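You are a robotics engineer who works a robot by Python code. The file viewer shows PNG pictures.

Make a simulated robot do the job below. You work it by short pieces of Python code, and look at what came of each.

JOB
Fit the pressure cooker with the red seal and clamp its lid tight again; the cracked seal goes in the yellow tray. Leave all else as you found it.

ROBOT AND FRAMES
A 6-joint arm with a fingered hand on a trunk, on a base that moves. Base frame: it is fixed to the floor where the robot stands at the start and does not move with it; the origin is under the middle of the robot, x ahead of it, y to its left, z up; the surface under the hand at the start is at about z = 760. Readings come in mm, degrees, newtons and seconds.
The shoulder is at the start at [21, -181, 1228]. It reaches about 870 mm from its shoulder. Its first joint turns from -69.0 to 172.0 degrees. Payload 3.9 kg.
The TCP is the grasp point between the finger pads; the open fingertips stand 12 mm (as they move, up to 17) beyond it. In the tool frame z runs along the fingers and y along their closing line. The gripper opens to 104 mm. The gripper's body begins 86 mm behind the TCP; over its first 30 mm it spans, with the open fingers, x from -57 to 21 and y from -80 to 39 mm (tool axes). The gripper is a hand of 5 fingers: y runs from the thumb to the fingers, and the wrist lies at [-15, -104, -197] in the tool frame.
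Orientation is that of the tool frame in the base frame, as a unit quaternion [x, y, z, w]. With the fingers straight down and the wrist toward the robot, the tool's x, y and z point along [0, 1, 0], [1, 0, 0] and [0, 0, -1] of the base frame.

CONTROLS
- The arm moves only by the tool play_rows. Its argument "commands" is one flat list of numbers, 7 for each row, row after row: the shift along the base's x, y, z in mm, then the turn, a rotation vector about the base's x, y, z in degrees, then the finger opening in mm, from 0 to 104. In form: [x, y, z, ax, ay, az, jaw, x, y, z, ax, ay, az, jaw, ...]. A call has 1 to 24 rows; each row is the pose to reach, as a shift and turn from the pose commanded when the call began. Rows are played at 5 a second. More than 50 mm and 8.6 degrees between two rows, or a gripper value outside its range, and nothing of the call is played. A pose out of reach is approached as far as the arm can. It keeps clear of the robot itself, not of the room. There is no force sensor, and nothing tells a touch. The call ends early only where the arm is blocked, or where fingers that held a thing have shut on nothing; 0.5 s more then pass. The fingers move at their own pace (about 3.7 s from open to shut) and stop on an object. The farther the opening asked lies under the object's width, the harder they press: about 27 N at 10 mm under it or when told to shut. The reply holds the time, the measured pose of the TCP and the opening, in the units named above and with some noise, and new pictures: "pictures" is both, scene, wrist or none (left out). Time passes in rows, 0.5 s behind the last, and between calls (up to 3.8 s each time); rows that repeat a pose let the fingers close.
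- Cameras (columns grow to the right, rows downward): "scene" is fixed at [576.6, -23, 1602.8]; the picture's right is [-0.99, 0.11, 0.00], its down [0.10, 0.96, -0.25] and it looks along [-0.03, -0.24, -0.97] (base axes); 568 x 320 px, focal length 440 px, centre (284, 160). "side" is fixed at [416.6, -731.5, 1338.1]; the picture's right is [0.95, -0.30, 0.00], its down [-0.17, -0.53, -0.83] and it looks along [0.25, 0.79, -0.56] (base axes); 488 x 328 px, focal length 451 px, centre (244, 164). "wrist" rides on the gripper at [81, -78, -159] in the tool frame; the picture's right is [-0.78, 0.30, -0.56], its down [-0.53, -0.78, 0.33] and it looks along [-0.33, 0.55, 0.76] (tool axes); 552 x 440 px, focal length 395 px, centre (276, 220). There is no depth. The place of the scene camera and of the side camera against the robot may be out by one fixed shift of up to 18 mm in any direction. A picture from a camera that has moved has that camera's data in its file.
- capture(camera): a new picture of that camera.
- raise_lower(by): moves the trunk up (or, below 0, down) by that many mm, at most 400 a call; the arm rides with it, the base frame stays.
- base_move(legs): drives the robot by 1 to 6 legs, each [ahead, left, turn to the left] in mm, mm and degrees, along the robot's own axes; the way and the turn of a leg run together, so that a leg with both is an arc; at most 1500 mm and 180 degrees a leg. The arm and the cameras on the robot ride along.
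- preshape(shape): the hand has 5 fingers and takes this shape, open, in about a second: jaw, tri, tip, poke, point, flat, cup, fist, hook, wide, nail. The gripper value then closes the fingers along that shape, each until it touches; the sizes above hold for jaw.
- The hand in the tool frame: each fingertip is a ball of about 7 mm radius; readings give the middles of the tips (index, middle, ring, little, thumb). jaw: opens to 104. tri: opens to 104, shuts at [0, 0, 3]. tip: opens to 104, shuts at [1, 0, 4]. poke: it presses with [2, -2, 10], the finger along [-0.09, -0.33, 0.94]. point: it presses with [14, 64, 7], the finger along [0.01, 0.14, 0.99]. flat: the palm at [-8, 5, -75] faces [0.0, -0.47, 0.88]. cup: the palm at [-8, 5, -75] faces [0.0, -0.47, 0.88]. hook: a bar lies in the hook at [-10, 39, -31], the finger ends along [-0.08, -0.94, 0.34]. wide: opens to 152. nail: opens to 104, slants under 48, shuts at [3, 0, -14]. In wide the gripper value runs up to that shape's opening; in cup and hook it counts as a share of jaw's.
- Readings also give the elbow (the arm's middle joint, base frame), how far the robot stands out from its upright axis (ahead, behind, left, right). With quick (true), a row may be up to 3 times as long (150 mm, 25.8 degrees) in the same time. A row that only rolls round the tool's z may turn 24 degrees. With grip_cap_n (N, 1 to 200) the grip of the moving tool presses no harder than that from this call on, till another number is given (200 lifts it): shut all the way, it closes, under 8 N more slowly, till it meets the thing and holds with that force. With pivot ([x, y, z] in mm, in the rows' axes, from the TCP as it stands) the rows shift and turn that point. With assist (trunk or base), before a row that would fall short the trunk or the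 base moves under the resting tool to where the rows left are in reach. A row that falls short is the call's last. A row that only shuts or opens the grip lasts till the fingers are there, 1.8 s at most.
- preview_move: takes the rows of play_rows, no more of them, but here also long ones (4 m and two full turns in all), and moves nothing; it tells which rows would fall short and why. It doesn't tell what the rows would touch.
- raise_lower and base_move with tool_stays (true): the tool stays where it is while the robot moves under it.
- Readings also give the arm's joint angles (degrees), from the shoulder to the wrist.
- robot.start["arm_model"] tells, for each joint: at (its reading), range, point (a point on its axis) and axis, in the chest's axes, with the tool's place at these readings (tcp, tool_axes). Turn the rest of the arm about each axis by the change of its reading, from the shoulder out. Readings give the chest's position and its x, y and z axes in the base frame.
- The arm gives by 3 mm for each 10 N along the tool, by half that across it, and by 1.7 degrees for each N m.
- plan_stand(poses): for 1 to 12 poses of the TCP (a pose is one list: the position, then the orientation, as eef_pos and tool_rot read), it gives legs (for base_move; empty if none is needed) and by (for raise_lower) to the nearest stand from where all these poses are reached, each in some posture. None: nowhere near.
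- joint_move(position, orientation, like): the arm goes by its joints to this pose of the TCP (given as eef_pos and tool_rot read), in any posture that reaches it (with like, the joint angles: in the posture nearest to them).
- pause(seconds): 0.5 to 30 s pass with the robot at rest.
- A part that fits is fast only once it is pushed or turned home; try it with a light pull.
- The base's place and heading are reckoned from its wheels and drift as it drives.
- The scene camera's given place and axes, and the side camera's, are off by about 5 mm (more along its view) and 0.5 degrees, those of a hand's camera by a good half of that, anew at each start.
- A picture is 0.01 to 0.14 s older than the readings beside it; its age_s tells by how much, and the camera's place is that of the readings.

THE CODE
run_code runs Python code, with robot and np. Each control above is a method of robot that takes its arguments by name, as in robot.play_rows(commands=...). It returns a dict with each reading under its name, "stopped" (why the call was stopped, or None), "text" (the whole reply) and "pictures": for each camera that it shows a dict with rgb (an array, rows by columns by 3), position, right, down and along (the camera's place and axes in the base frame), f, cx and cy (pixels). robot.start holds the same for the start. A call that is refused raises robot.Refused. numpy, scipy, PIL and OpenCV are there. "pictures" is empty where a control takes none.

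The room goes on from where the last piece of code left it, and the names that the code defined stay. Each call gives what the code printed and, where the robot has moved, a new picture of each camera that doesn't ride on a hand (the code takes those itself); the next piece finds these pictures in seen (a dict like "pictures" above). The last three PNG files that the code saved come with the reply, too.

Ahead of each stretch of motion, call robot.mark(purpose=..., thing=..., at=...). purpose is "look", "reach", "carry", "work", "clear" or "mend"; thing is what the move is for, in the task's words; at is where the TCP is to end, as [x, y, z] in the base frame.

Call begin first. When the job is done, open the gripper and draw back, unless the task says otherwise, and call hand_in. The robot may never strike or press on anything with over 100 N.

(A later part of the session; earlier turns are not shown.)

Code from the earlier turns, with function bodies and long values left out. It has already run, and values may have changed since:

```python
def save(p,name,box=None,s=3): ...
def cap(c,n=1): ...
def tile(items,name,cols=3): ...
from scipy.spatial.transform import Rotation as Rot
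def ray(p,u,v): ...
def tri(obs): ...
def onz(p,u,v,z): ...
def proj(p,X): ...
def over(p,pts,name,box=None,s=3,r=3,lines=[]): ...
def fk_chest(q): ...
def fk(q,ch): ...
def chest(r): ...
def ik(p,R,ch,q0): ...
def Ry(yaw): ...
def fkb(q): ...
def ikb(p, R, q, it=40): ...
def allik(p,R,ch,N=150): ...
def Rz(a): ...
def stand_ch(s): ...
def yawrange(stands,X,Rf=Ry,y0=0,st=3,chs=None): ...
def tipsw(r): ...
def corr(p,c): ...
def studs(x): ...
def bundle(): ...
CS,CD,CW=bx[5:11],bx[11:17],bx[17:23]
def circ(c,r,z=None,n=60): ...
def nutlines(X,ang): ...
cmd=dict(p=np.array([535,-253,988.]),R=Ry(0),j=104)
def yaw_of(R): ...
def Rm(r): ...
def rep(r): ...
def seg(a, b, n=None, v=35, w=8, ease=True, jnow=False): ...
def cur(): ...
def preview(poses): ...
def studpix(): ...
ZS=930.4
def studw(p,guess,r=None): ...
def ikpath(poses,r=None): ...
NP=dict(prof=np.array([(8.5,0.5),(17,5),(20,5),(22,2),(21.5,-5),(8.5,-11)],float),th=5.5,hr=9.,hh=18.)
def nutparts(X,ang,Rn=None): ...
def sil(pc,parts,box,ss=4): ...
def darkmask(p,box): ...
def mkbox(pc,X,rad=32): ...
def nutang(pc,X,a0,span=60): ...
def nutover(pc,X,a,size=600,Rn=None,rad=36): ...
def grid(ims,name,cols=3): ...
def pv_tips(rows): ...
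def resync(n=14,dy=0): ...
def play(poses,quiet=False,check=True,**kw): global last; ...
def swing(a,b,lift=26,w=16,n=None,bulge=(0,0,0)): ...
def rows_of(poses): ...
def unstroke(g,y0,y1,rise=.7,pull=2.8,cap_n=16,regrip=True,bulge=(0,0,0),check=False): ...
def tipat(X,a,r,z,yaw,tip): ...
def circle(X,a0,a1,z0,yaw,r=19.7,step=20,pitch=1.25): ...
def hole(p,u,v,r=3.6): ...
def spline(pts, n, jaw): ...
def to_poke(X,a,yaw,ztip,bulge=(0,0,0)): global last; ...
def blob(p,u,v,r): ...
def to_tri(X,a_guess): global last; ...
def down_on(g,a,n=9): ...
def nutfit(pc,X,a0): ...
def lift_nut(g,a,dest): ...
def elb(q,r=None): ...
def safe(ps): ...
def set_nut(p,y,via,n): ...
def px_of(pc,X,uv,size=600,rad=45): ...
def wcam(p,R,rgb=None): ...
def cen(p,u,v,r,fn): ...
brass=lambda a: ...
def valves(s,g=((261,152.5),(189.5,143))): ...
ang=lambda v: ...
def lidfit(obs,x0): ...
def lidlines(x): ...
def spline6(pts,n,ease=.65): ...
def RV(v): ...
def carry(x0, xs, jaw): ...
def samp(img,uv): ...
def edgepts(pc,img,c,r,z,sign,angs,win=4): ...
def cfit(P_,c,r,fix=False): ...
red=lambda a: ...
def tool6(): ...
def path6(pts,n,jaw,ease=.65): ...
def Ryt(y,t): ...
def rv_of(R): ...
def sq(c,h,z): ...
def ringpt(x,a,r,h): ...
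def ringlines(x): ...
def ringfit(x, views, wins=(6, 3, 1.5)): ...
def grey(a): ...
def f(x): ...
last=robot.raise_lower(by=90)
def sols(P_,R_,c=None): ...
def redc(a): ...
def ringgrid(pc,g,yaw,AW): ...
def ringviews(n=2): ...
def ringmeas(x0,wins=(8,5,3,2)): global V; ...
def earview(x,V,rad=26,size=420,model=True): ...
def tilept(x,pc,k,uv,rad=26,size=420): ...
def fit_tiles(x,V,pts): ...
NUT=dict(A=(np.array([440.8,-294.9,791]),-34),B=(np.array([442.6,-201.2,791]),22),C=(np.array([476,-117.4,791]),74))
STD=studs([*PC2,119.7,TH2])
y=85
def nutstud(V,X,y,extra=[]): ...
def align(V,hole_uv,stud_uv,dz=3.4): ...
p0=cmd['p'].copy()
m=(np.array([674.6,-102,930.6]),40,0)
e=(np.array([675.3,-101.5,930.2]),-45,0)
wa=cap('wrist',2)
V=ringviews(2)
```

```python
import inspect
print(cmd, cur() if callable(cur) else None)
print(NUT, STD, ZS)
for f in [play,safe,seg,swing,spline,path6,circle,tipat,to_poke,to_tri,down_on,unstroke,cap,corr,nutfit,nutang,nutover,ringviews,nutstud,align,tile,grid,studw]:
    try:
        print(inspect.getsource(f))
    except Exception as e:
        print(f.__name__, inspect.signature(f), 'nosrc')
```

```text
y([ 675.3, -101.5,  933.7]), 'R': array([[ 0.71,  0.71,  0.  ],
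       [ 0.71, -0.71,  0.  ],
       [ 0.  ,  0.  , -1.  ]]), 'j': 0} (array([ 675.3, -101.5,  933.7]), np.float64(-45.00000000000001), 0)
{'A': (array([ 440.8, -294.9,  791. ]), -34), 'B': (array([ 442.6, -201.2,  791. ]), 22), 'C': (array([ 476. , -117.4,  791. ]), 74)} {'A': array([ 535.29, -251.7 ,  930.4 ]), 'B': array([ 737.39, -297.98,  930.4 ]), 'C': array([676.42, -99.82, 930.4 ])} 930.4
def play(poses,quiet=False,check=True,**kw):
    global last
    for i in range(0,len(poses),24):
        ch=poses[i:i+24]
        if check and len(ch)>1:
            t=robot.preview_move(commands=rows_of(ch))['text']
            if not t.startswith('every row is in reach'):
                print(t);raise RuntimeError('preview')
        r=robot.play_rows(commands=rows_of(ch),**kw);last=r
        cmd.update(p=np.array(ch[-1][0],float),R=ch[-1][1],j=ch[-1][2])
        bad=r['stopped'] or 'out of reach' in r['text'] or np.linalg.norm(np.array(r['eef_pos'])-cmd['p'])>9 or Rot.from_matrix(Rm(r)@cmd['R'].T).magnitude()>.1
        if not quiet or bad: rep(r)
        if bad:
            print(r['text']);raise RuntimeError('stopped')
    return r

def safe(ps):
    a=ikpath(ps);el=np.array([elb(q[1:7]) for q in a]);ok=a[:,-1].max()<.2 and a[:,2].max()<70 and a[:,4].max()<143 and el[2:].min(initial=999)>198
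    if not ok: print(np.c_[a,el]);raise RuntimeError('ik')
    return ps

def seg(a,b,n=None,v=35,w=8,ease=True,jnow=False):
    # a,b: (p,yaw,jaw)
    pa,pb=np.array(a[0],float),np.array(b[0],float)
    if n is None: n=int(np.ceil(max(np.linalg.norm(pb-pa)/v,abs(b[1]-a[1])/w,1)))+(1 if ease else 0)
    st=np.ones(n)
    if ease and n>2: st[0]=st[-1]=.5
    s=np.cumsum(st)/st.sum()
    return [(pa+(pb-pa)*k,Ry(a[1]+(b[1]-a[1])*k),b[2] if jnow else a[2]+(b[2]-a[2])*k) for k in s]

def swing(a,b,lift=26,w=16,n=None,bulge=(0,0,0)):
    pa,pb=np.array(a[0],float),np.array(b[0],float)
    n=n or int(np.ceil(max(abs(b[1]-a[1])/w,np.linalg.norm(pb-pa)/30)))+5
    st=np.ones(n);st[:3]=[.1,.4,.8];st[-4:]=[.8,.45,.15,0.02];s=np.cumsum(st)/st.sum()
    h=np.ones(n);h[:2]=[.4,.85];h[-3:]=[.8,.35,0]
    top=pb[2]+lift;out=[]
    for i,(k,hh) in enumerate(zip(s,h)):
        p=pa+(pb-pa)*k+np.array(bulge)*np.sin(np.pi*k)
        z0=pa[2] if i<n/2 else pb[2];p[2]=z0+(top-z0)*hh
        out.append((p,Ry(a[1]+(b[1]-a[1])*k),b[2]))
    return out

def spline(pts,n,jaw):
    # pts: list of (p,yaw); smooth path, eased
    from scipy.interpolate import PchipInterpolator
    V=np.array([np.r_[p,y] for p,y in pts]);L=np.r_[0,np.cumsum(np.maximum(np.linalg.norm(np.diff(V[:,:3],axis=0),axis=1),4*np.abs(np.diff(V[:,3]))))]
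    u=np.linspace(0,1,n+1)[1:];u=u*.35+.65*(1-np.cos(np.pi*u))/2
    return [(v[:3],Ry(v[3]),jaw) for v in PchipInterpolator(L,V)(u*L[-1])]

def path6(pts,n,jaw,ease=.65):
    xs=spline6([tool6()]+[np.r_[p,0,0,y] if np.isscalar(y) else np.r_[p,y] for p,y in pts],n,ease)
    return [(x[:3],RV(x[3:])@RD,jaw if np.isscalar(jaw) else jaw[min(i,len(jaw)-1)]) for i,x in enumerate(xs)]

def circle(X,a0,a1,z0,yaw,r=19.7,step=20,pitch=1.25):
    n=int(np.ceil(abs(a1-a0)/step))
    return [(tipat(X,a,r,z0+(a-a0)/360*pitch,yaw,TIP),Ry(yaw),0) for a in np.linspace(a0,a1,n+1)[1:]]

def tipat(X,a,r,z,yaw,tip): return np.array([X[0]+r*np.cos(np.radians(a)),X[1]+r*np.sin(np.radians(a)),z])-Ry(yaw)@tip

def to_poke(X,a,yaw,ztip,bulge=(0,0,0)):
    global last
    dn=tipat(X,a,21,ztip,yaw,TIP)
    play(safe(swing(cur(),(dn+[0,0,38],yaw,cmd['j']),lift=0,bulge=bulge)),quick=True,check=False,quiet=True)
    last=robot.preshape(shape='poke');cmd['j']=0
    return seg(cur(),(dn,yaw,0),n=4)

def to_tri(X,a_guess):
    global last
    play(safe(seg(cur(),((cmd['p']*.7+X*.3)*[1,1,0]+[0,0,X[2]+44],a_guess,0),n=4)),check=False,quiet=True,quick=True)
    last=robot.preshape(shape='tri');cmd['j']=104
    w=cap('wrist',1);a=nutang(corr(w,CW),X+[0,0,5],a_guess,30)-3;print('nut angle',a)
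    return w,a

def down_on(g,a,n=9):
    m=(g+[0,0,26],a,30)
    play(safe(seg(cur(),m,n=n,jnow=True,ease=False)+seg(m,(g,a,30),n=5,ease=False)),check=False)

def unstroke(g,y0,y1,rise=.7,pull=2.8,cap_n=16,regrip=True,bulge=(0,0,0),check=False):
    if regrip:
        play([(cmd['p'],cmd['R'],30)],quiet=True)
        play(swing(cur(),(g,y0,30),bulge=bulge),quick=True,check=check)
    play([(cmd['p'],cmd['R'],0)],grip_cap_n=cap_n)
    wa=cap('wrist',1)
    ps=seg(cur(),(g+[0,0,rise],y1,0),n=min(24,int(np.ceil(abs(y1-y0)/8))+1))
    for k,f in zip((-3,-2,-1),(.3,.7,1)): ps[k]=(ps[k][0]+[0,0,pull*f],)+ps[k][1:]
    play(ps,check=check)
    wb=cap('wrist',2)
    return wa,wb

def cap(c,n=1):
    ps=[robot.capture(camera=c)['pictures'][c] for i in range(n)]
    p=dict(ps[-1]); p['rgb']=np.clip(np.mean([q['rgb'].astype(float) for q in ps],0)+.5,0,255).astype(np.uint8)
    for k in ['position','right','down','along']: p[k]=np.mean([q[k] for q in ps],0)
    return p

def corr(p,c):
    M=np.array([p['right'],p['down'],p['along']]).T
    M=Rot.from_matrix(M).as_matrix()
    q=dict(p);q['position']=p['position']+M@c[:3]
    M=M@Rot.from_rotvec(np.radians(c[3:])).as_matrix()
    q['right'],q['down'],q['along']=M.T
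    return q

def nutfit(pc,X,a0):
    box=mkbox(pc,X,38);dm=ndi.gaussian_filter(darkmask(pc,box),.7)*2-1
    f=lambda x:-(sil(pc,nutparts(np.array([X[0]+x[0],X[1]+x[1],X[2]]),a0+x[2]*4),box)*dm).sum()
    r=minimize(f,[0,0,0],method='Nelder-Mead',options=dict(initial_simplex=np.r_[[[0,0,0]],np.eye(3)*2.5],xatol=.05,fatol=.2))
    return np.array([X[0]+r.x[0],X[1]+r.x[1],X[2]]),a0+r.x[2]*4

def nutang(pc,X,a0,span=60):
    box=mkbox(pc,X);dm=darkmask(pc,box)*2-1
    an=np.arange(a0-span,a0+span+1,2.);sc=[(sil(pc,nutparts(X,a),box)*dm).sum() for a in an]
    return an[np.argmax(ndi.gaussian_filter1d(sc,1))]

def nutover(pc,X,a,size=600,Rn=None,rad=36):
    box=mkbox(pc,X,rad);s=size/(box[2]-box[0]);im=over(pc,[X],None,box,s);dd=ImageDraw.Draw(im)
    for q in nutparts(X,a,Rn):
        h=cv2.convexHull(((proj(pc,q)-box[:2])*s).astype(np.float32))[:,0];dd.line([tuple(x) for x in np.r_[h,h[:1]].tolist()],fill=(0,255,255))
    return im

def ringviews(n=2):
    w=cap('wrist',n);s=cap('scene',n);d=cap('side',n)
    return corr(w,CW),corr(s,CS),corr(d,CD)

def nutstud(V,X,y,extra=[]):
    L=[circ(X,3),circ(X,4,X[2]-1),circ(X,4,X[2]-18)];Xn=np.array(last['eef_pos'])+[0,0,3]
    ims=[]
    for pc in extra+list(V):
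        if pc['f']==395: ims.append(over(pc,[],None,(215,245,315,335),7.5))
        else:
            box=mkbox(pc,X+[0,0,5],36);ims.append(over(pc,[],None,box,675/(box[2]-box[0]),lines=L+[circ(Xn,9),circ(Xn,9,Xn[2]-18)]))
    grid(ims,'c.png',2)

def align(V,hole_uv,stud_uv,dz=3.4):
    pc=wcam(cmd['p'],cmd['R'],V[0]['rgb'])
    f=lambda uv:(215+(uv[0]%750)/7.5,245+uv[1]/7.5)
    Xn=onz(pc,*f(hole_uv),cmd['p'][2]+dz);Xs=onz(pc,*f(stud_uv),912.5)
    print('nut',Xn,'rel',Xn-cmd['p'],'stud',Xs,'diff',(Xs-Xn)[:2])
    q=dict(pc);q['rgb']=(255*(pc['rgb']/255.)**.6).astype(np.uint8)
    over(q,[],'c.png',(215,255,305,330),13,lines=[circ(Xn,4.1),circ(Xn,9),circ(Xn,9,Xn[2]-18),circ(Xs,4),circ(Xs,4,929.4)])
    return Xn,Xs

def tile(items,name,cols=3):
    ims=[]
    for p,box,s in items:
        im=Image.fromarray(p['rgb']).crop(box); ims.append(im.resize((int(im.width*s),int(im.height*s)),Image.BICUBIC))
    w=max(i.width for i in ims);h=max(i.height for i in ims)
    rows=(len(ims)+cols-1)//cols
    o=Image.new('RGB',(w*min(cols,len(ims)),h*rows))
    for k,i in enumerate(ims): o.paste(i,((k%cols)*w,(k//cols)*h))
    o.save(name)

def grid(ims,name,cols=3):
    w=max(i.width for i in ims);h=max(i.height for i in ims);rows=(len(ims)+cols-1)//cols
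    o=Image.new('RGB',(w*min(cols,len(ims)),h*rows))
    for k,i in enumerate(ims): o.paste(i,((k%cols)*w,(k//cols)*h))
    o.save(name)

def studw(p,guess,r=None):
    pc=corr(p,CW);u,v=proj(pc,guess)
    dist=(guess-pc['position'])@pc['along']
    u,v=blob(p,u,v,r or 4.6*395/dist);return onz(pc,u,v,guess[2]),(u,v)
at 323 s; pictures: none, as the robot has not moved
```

```python
V=ringviews(2)
tile([(V[1],(0,0,568,320),2)],'a.png',1)
tile([(V[2],(0,0,488,328),2)],'b.png',1)
tile([(V[0],(0,0,552,440),2)],'c.png',1)
print(last['text'])
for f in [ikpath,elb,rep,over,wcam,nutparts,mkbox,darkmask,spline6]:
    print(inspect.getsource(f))
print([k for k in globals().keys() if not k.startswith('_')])
```

```text
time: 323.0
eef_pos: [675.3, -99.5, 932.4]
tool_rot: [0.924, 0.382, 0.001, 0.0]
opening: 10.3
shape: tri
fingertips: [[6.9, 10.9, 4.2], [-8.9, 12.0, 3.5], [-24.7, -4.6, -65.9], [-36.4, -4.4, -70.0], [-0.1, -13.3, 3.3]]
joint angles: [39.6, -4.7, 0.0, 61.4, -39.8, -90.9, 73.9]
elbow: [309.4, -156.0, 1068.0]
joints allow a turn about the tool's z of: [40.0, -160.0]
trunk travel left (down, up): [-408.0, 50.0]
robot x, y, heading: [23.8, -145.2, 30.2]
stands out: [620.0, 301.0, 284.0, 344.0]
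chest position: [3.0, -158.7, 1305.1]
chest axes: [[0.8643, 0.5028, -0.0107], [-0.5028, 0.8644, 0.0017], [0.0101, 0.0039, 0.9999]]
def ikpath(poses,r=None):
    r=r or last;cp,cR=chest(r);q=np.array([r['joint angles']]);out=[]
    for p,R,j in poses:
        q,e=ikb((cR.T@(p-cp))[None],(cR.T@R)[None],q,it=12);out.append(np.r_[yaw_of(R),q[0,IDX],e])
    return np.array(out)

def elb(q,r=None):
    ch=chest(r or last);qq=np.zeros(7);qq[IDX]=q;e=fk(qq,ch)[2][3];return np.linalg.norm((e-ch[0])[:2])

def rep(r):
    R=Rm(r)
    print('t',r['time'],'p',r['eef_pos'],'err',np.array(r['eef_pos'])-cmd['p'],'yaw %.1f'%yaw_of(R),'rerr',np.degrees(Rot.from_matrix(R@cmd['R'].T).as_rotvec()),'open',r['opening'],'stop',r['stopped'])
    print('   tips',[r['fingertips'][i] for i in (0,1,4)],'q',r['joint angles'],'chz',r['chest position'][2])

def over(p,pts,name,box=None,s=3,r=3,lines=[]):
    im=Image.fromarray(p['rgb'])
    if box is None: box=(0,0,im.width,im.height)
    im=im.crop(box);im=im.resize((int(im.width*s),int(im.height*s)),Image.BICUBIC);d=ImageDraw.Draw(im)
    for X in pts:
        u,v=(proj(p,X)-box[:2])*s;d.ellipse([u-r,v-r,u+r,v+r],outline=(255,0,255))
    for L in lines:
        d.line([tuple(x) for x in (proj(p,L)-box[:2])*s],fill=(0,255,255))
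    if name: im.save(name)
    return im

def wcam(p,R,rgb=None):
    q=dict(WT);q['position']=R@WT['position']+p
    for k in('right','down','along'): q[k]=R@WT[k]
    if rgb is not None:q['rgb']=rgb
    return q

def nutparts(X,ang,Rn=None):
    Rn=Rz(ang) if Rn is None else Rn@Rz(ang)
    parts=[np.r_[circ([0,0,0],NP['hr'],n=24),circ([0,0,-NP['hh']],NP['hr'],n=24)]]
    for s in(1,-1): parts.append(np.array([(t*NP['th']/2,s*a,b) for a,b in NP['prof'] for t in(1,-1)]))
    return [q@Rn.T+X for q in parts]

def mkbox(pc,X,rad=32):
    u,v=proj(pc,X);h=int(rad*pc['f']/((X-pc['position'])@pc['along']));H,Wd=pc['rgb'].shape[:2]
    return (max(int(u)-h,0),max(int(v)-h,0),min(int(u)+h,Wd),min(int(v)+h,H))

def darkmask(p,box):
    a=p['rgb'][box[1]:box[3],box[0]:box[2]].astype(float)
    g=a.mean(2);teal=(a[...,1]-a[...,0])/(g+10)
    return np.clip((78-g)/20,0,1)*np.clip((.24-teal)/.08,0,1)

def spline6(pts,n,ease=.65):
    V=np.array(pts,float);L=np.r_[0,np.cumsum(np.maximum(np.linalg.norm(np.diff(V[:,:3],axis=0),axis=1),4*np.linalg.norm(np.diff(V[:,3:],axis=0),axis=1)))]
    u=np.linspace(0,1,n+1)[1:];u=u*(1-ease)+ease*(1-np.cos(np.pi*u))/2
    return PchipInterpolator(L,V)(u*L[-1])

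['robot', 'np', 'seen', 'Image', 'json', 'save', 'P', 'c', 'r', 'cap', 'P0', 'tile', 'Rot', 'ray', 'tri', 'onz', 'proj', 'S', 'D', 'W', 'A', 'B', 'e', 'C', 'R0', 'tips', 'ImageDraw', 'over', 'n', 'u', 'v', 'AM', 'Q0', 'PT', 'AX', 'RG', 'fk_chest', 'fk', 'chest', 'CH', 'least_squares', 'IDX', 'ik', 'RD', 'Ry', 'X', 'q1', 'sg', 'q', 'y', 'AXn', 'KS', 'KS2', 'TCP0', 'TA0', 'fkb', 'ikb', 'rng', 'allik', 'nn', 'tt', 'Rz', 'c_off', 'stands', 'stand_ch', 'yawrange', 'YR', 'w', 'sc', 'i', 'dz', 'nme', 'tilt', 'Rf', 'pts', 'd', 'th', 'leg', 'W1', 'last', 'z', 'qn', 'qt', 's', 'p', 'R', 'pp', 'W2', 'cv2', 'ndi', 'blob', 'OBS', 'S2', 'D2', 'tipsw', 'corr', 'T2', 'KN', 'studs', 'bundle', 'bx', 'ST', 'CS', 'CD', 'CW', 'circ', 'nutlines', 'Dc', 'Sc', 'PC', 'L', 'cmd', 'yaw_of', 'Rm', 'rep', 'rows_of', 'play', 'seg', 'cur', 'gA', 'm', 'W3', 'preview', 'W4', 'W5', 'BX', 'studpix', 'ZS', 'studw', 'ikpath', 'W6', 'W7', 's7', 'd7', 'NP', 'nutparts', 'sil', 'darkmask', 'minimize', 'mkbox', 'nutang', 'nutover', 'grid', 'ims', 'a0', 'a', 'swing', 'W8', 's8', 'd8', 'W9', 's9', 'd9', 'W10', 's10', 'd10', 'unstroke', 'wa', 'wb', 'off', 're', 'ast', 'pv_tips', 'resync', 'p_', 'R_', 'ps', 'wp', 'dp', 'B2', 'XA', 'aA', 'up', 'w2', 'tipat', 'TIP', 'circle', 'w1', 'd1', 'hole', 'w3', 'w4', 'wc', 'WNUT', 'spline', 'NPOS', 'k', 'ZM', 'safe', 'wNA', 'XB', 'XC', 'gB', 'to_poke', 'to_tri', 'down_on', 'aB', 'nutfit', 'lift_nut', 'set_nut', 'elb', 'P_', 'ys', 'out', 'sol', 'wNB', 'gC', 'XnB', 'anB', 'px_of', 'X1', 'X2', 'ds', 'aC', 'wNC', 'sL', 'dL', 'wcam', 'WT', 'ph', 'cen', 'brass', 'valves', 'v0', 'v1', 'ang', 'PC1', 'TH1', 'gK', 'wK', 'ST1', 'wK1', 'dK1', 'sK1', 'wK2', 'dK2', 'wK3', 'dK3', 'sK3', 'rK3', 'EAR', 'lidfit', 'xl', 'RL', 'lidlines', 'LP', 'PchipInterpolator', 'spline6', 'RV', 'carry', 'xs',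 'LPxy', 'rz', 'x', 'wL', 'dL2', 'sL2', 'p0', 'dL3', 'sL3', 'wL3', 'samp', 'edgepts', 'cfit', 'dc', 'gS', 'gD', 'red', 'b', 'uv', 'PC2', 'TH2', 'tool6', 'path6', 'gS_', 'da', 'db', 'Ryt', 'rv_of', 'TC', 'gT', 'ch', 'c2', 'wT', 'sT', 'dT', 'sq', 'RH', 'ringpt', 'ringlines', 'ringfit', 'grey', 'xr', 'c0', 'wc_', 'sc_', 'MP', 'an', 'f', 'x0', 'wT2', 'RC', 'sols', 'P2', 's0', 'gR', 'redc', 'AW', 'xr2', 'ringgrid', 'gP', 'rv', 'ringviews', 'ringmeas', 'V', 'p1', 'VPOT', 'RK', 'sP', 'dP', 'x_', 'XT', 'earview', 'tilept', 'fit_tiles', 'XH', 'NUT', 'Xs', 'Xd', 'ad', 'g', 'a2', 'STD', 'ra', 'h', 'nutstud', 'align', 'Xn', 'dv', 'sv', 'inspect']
at 323 s; pictures: a.png, b.png, c.png
```

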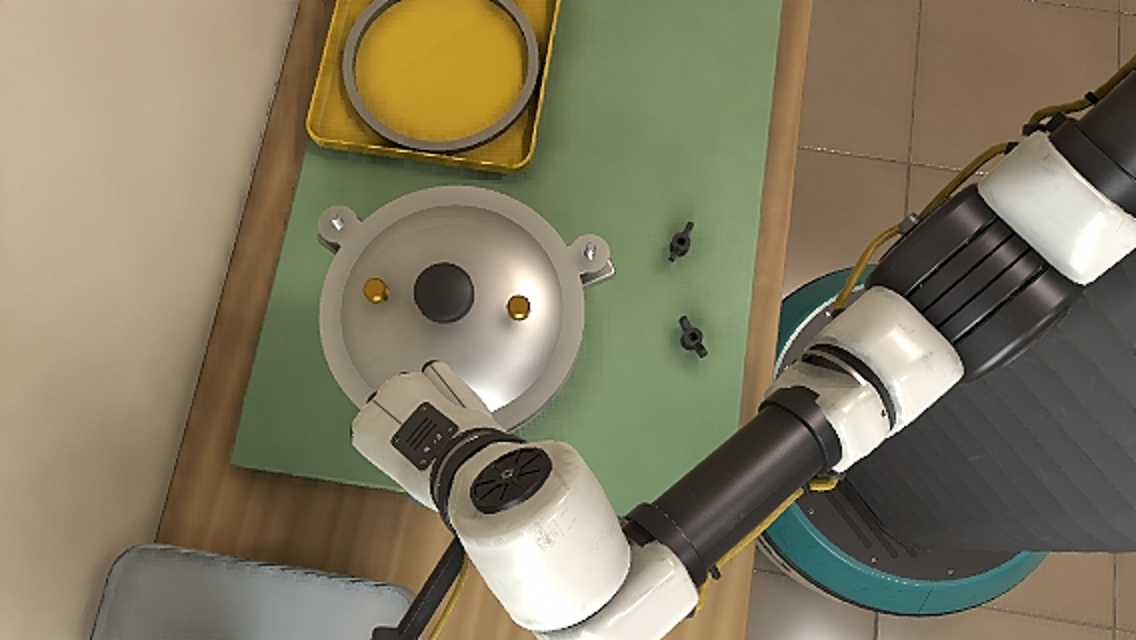

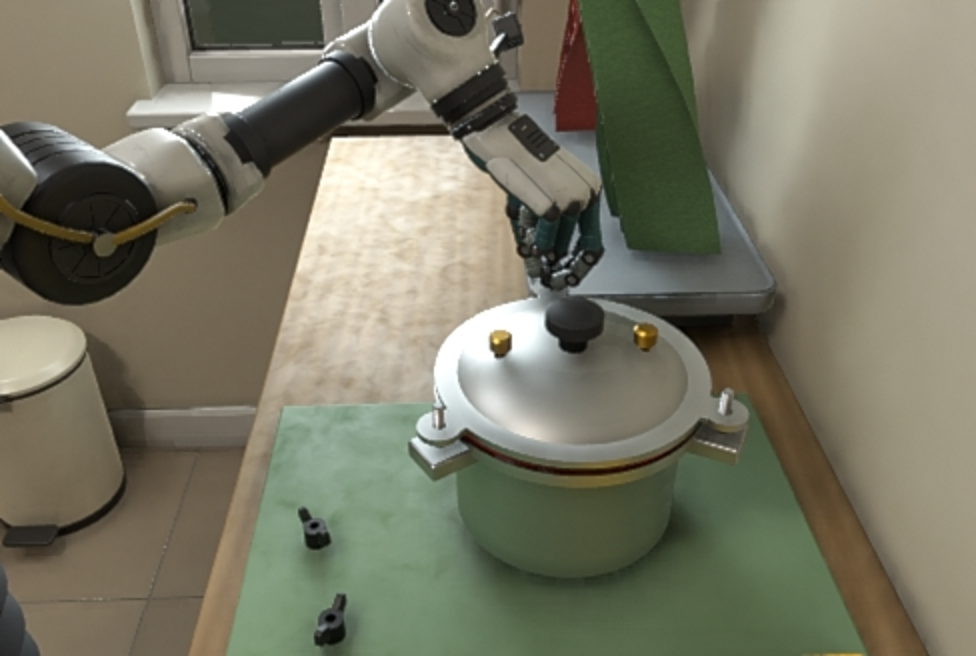

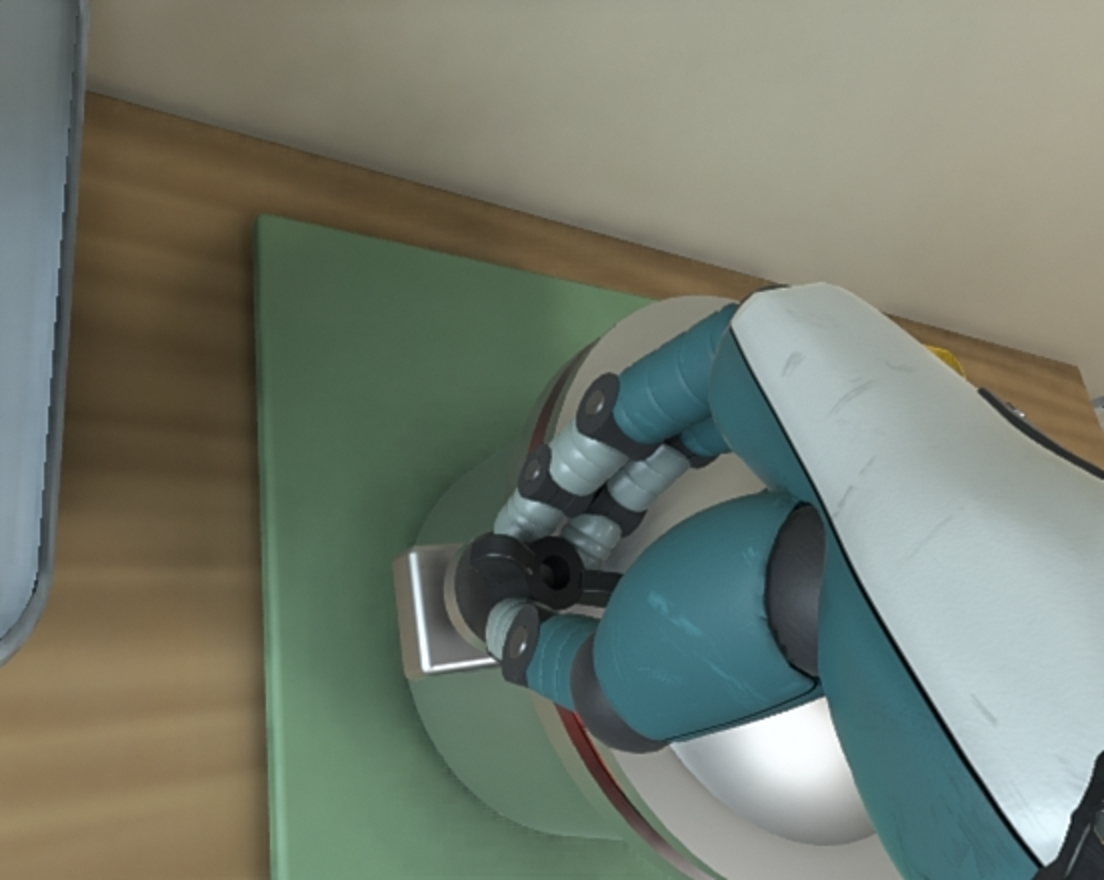

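```python
XN,aN=NUT['B']
for pc in V[1:]:
    print(nutfit(pc,XN,aN))
robot.mark(purpose='clear',thing='left wing nut',at=[675,-101,965])
play([(cmd['p']+[0,0,-1],cmd['R'],30)],quiet=True)
w=cap('wrist',1);wC0=corr(w,CW)
print('C',nutfit(wC0,STD['C']+[0,0,4.7],-35))
gN=np.array([XN[0],XN[1],788.])
robot.mark(purpose='reach',thing='second wing nut',at=gN.tolist())
ps=path6([((675,-101.5,962),-45),((640,-100,980),-25),((540,-130,965),22),((455,-190,890),30),(gN+[0,0,30],28)],22,30)
print(np.c_[ikpath(ps),[elb(q[1:7]) for q in ikpath(ps)]])
play(safe(ps))
V=ringviews(2)
for pc in V: print(nutfit(pc,XN,aN))
grid([nutover(V[0],*nutfit(V[0],XN,aN)),nutover(V[2],*nutfit(V[2],XN,aN)),nutover(V[1],*nutfit(V[1],STD['C']+[0,0,4.7],-35)),nutover(wC0,*nutfit(wC0,STD['C']+[0,0,4.7],-35))],'c.png',2)
print('C scene',nutfit(V[1],STD['C']+[0,0,4.7],-35))
```

```text
(array([ 441.84, -201.39,  791.  ]), np.float64(21.87660956613211))
(array([ 440.58, -204.47,  791.  ]), np.float64(14.758371243733233))
C (array([ 678.08, -101.2 ,  935.1 ]), np.float64(-30.652848999414154))
[[-45.    40.47  -4.43  61.97 -39.35 -92.09  72.72   0.   313.86]
 [-45.    41.12  -4.49  63.39 -39.45 -93.74  71.47   0.   315.96]
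 [-44.5   41.22  -4.58  64.74 -39.49 -94.61  70.19   0.   316.06]
 [-40.89  39.57  -4.91  69.09 -39.16 -94.69  65.65   0.   309.16]
 [-34.23  36.49  -5.44  75.94 -38.04 -94.05  58.02   0.   296.12]
 [-26.49  33.04  -5.94  83.05 -36.   -93.07  49.6    0.   281.2 ]
 [-19.46  29.91  -6.19  88.96 -33.4  -92.17  42.26   0.   267.98]
 [-11.25  26.54  -5.92  95.26 -29.29 -91.45  33.99   0.   255.2 ]
 [ -2.35  23.05  -4.98 101.6  -23.69 -91.27  25.54   0.   244.33]
 [  6.44  19.55  -3.36 107.6  -17.17 -91.72  17.92   0.   236.46]
 [ 14.19  16.05  -1.34 112.99 -10.72 -92.5   11.98   0.   231.36]
 [ 19.98  12.53   0.5  117.69  -5.58 -93.16   8.11   0.   227.02]
 [ 23.34   8.69   1.67 121.87  -2.56 -93.3    6.17   0.   220.38]
 [ 25.98   2.91   3.74 126.22   0.65 -91.73   5.53   0.   215.82]
 [ 28.06  -3.88   6.52 129.59   3.71 -88.13   5.92   0.   219.51]
 [ 29.42 -10.13   9.01 131.17   5.73 -83.26   6.65   0.   229.37]
 [ 29.98 -14.49  10.26 130.91   6.4  -78.54   7.05   0.   236.82]
 [ 29.92 -16.96  10.26 129.38   6.09 -74.57   7.     0.   238.09]
 [ 29.59 -18.76   9.8  127.3    5.47 -70.77   6.88   0.   236.98]
 [ 29.09 -19.89   9.14 125.01   4.71 -67.44   6.81   0.   234.45]
 [ 28.53 -20.45   8.46 122.81   3.96 -64.75   6.85   0.   231.34]
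 [ 28.   -20.65   7.89 120.96   3.31 -62.76   6.97   0.   228.41]]
Traceback (most recent call last):
  File "code105", line 12, in <module>
    play(safe(ps))
    ~~~~^^^^^^^^^^
  File "code24", line 25, in play
    r=robot.play_rows(commands=rows_of(ch),**kw);last=r
Refused: row 9 steps farther than a row can; nothing moved
at 324 s; pictures: scene, side
```

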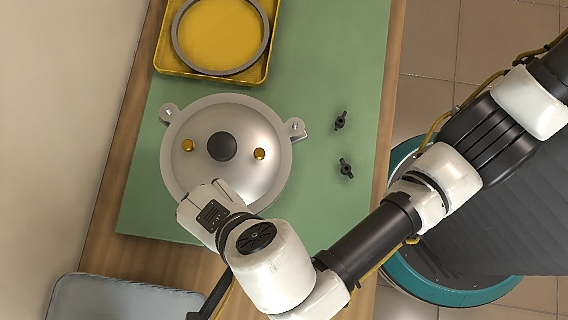

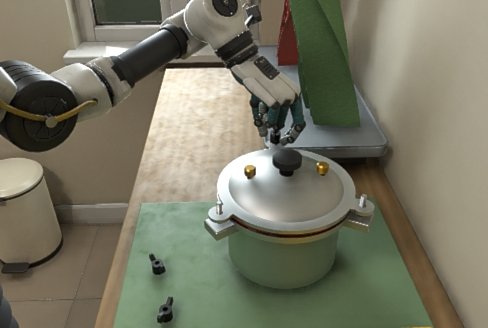

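```python
ps=path6([((675,-101.5,962),-45),((640,-100,980),-25),((540,-130,965),22),((455,-190,890),30),(gN+[0,0,30],28)],24,30)
play(safe(ps),check=False)
V=ringviews(2)
for pc in V: print(nutfit(pc,XN,aN))
grid([nutover(V[0],*nutfit(V[0],XN,aN)),nutover(V[2],*nutfit(V[2],XN,aN)),nutover(V[1],*nutfit(V[1],STD['C']+[0,0,4.7],-35)),nutover(wC0,*nutfit(wC0,STD['C']+[0,0,4.7],-35))],'c.png',2)
print('C scene',nutfit(V[1],STD['C']+[0,0,4.7],-35))
```

```text
t 330.0 p [441.3, -203.4, 815.8] err [-1.3 -2.2 -2.2] yaw 28.0 rerr [ 0.2  -0.12 -0.01] open 32.1 stop None
   tips [[8.4, 21.9, 4.2], [-8.8, 22.5, 3.9], [-0.7, -22.7, 1.6]] q [-20.7, 7.6, 0.0, 120.9, 2.9, -62.6, 6.8] chz 1304.4
(array([ 442.13, -201.53,  791.  ]), np.float64(25.505232627352257))
(array([ 441.98, -200.19,  791.  ]), np.float64(26.10847479423868))
(array([ 441.28, -204.89,  791.  ]), np.float64(17.390341836353386))
C scene (array([ 676.45, -100.21,  935.1 ]), np.float64(-32.031705996083))
at 330 s; pictures: scene, side, c.png
```

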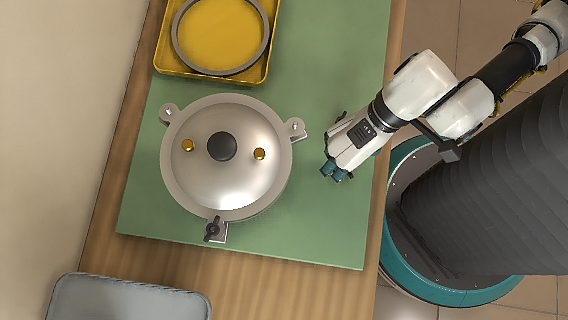

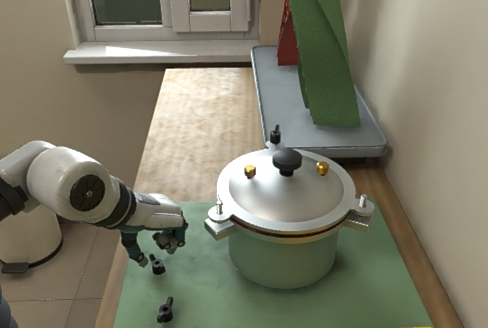

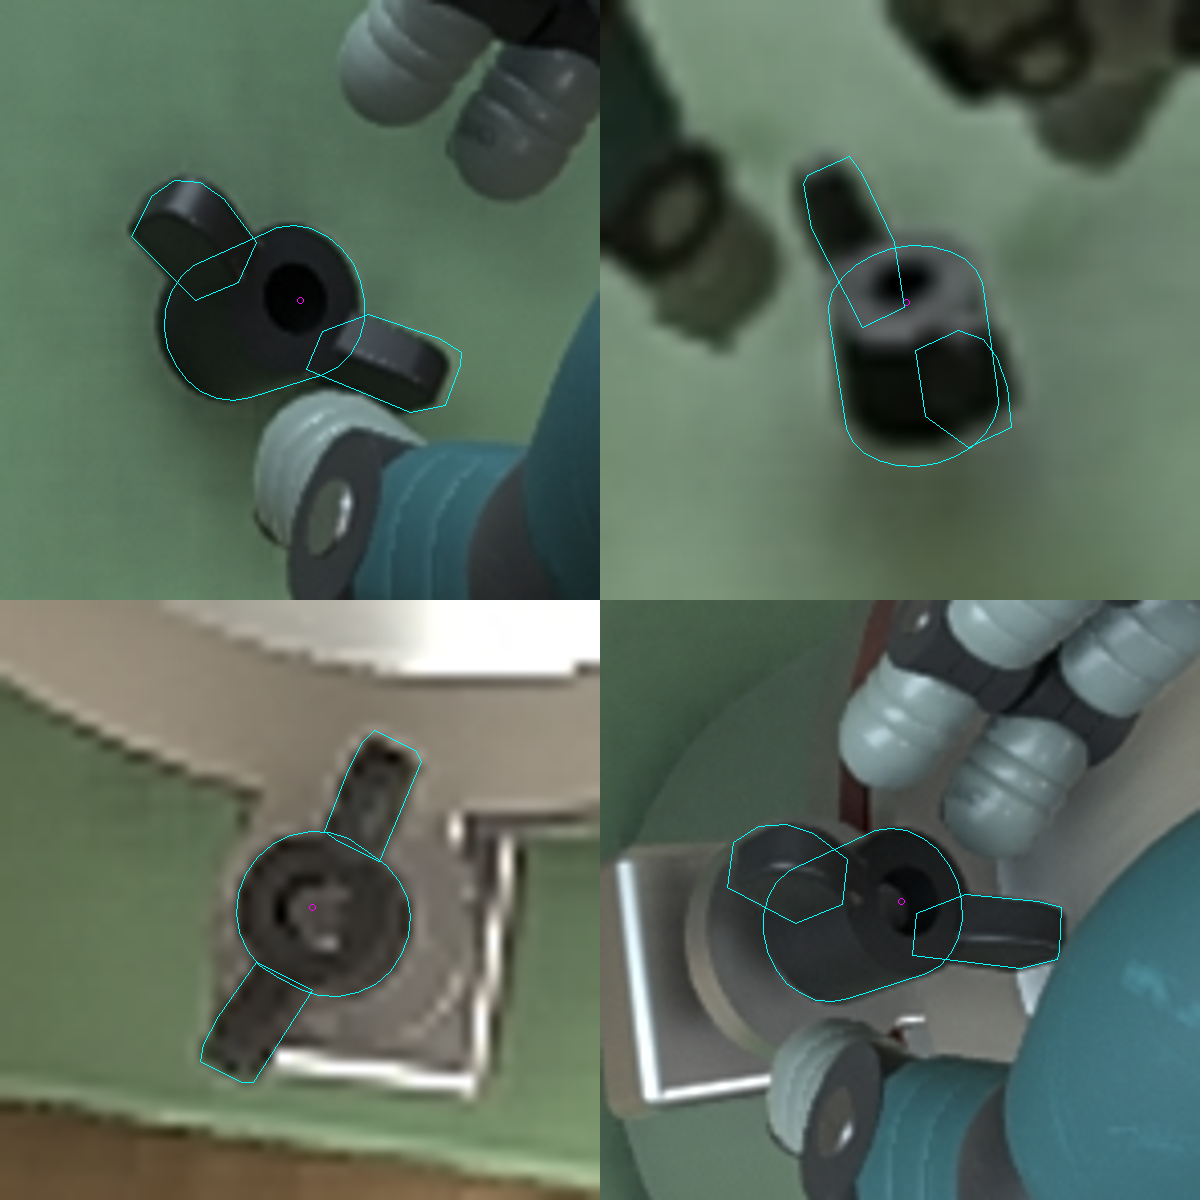

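```python
pcw=wcam(cmd['p'],cmd['R'],V[0]['rgb'])
print(nutfit(pcw,XN,aN), V[0]['position']-pcw['position'])
wq=cap('wrist',6);wq=corr(wq,CW);e_=wq['position']-pcw['position'];print('mean err',e_)
gN=np.array([442.3,-201.3,788.])-np.clip(e_,-2,2)*0.7
play(safe(seg(cur(),(gN,25,30),n=5)),check=False)
play([(cmd['p'],cmd['R'],0)],grip_cap_n=12)
w=cap('wrist',2)
tile([(w,(200,230,340,350),6)],'c.png',1)
```

```text
(array([ 441.73, -199.51,  791.  ]), np.float64(25.572419101081636)) [ 0.59 -2.94 -1.14]
mean err [ 0.59 -2.94 -1.14]
t 331.4 p [441.4, -199.6, 788.5] err [-0.49  0.3  -0.3 ] yaw 24.7 rerr [ 0.04 -0.16 -0.25] open 32.1 stop None
   tips [[8.4, 21.9, 4.2], [-8.8, 22.5, 3.9], [-0.7, -22.7, 1.6]] q [-20.2, 4.3, 0.0, 115.4, -1.1, -58.0, 8.5] chz 1304.4
t 333.2 p [441.5, -199.7, 788.5] err [-0.39  0.2  -0.3 ] yaw 24.7 rerr [ 0.04 -0.16 -0.25] open 7.2 stop None
   tips [[8.6, 6.4, 3.4], [-9.4, 10.4, 4.1], [0.2, -14.5, 2.8]] q [-20.2, 4.3, 0.0, 115.4, -1.1, -58.0, 8.5] chz 1304.4
at 333 s; pictures: scene, side, c.png
```

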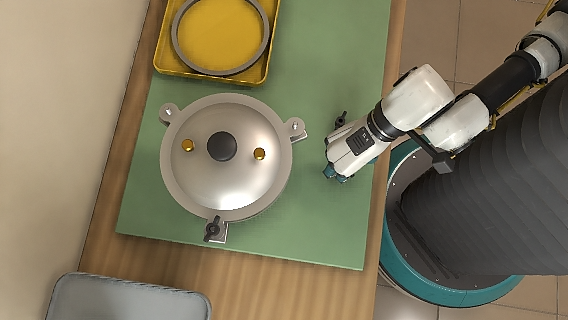

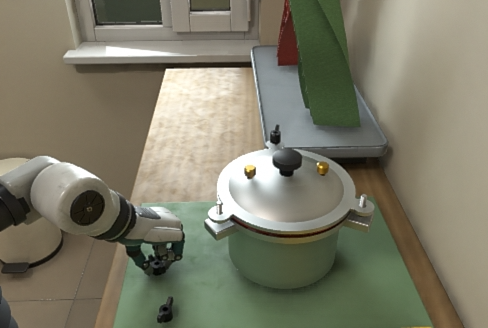

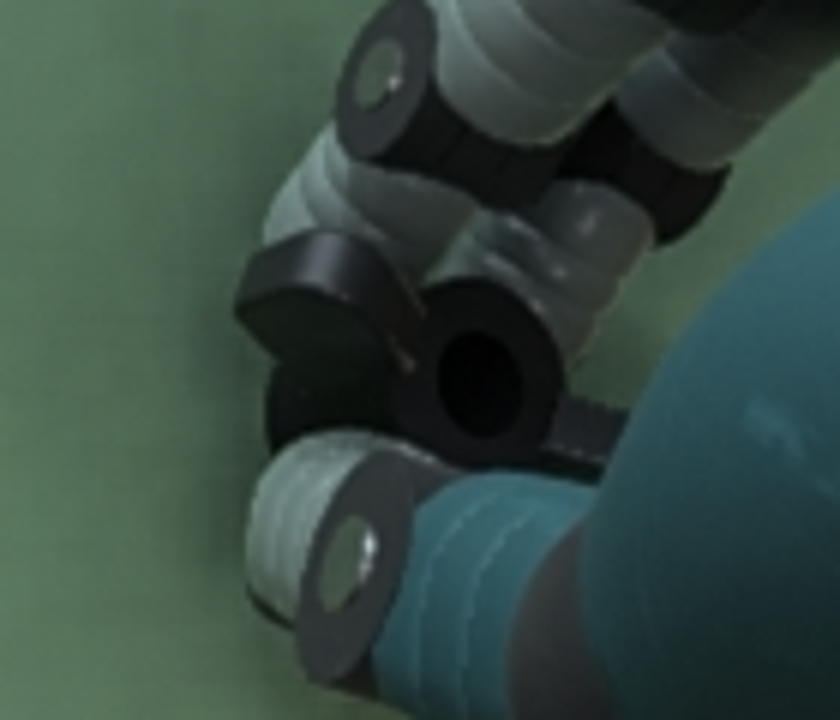

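```python
V=ringviews(4)
pcw=wcam(cmd['p'],cmd['R'],(255*(V[0]['rgb']/255.)**.55).astype(np.uint8))
print(NP)
Xh=onz(pcw,280,294,791);print(Xh,cmd['R'].T@(Xh-cmd['p']))
ims=[]
for t in (0,10,20):
    Rn=Rot.from_rotvec(np.radians(t)*cmd['R']@np.array([-1,0,0.])).as_matrix()
    print(Rn@[0,0,1])
    ims.append(nutover(pcw,Xh,25,Rn=Rn,rad=30))
ims.append(over(pcw,[],None,mkbox(pcw,Xh,30),600/(mkbox(pcw,Xh,30)[2]-mkbox(pcw,Xh,30)[0])))
ims.append(nutover(V[2],Xh,25))
b_=mkbox(V[2],Xh,36);ims.append(over(V[2],[],None,b_,600/(b_[2]-b_[0])))
grid(ims,'c.png',3)
```

```text
{'prof': array([[  8.5,   1. ],
       [ 16. ,   6. ],
       [ 19.5,   6. ],
       [ 21.5,   3. ],
       [ 21. ,  -4. ],
       [  8.5, -10. ]]), 'th': 5.5, 'hr': 9.0, 'hh': 18.0}
[ 440.14 -202.5   791.  ] [-1.62 -2.68 -2.2 ]
[0. 0. 1.]
[-0.16 -0.07  0.98]
[-0.31 -0.14  0.94]
at 333 s; pictures: c.png
```

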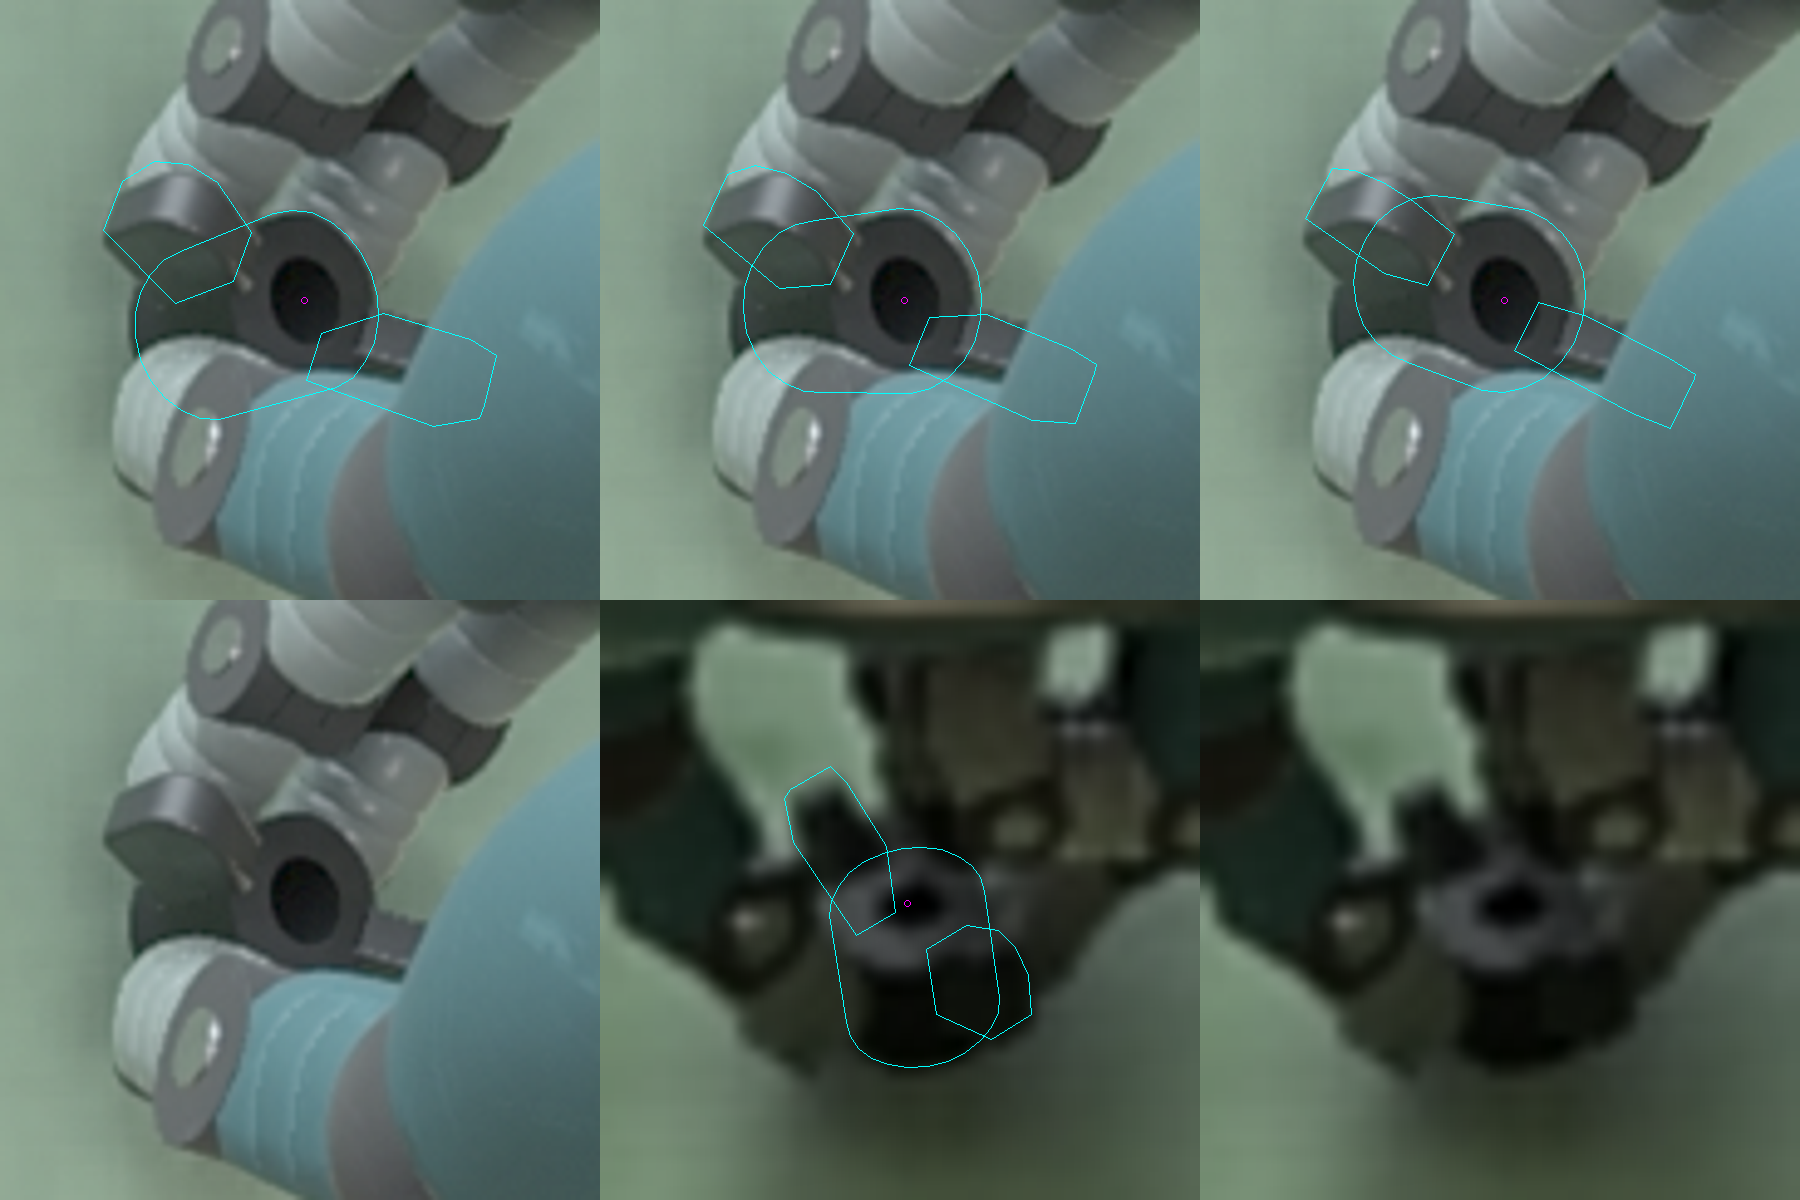

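```python
offB=np.array([-1.6,-2.7,0])
yB=60
hB=STD['B']-Ry(yB)@offB+[0,0,20.5]
robot.mark(purpose='carry',thing='second wing nut',at=(hB-[0,0,19]).tolist())
p0=cmd['p'].copy()
ps=path6([(p0+[0,2,40],28),((452,-192,920),32),((530,-215,990),42),((660,-275,992),55),(hB+[-8,2,22],yB),(hB,yB)],24,0)
print(np.c_[[p for p,_,_ in ps],ikpath(ps)])
play(safe(ps))
V=ringviews(3)
nutstud(V,STD['B'],yB)
```

```text
[[ 441.89 -199.51  797.14   25.7   -20.46    5.63  116.95    0.44  -59.28    8.16    0.  ]
 [ 441.89 -198.98  808.12   26.58  -20.42    6.23  119.03    1.4   -61.32    7.51    0.  ]
 [ 441.89 -198.29  821.65   27.56  -20.27    6.96  121.51    2.47  -63.86    6.93    0.  ]
 [ 442.01 -197.35  837.77   28.47  -19.91    7.76  124.31    3.51  -66.93    6.57    0.  ]
 [ 442.96 -195.91  856.97   29.28  -19.1     8.67  127.37    4.56  -70.69    6.5     0.  ]
 [ 444.99 -194.18  878.5    30.04  -17.75    9.82  130.46    5.77  -75.      6.74    0.  ]
 [ 448.16 -192.63  900.8    30.91  -15.93   11.48  133.32    7.45  -79.45    7.36    0.  ]
 [ 452.42 -192.01  921.62   32.12  -14.01   14.16  135.68   10.06  -83.29    8.5     0.  ]
 [ 463.28 -194.27  943.18   34.03  -11.81   20.44  137.17   15.54  -85.68   11.68    0.  ]
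 [ 482.75 -199.76  965.24   36.56   -9.64   31.07  137.12   24.33  -84.66   16.93    0.  ]
 [ 506.83 -207.25  982.71   39.37   -8.     42.63  135.04   33.83  -79.73   20.83    0.  ]
 [ 530.6  -215.21  990.02   42.07   -6.44   49.98  131.24   41.15  -74.45   20.04    0.  ]
 [ 553.56 -224.78  990.72   44.64   -4.64   53.91  126.54   47.13  -70.45   15.93    0.  ]
 [ 577.68 -236.78  991.26   47.22   -1.99   56.29  121.12   53.19  -67.98    9.76    0.  ]
 [ 602.07 -249.45  991.64   49.71    1.86   56.62  115.06   58.53  -67.83    2.04    0.  ]
 [ 625.9  -261.24  991.88   52.      6.72   55.31  108.53   62.39  -69.68   -6.12    0.  ]
 [ 648.44 -270.91  991.99   54.02   12.16   53.06  101.77   64.47  -72.63  -13.81    0.  ]
 [ 669.71 -277.95  991.58   55.81   17.87   50.31   94.82   64.92  -75.86  -20.87    0.  ]
 [ 691.75 -283.82  988.3    57.64   24.06   47.19   86.68   64.16  -78.83  -28.37    0.  ]
 [ 710.69 -288.42  983.02   59.08   29.6    44.53   78.71   62.72  -80.67  -35.02    0.  ]
 [ 723.94 -291.53  976.95   59.86   33.59   42.68   72.39   61.27  -81.29  -39.82    0.  ]
 [ 731.2  -293.31  970.47   60.     35.68   41.6    68.47   60.24  -81.02  -42.51    0.  ]
 [ 735.24 -294.32  960.2    60.     36.68   40.69   65.45   59.49  -80.1   -44.63    0.  ]
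 [ 737.35 -294.84  950.9    60.     37.18   40.02   63.27   59.03  -79.19  -46.2     0.  ]]
t 339.2 p [737.1, -295.2, 950.0] err [-0.25 -0.36 -0.9 ] yaw 60.0 rerr [ 0.19 -0.17 -0.02] open 5.1 stop None
   tips [[8.6, 6.3, 4.2], [-7.1, 11.2, 3.6], [0.2, -14.5, 2.8]] q [36.1, 40.3, 0.0, 65.6, 59.1, -79.2, -44.9] chz 1304.7
at 339 s; pictures: scene, side, c.png
```

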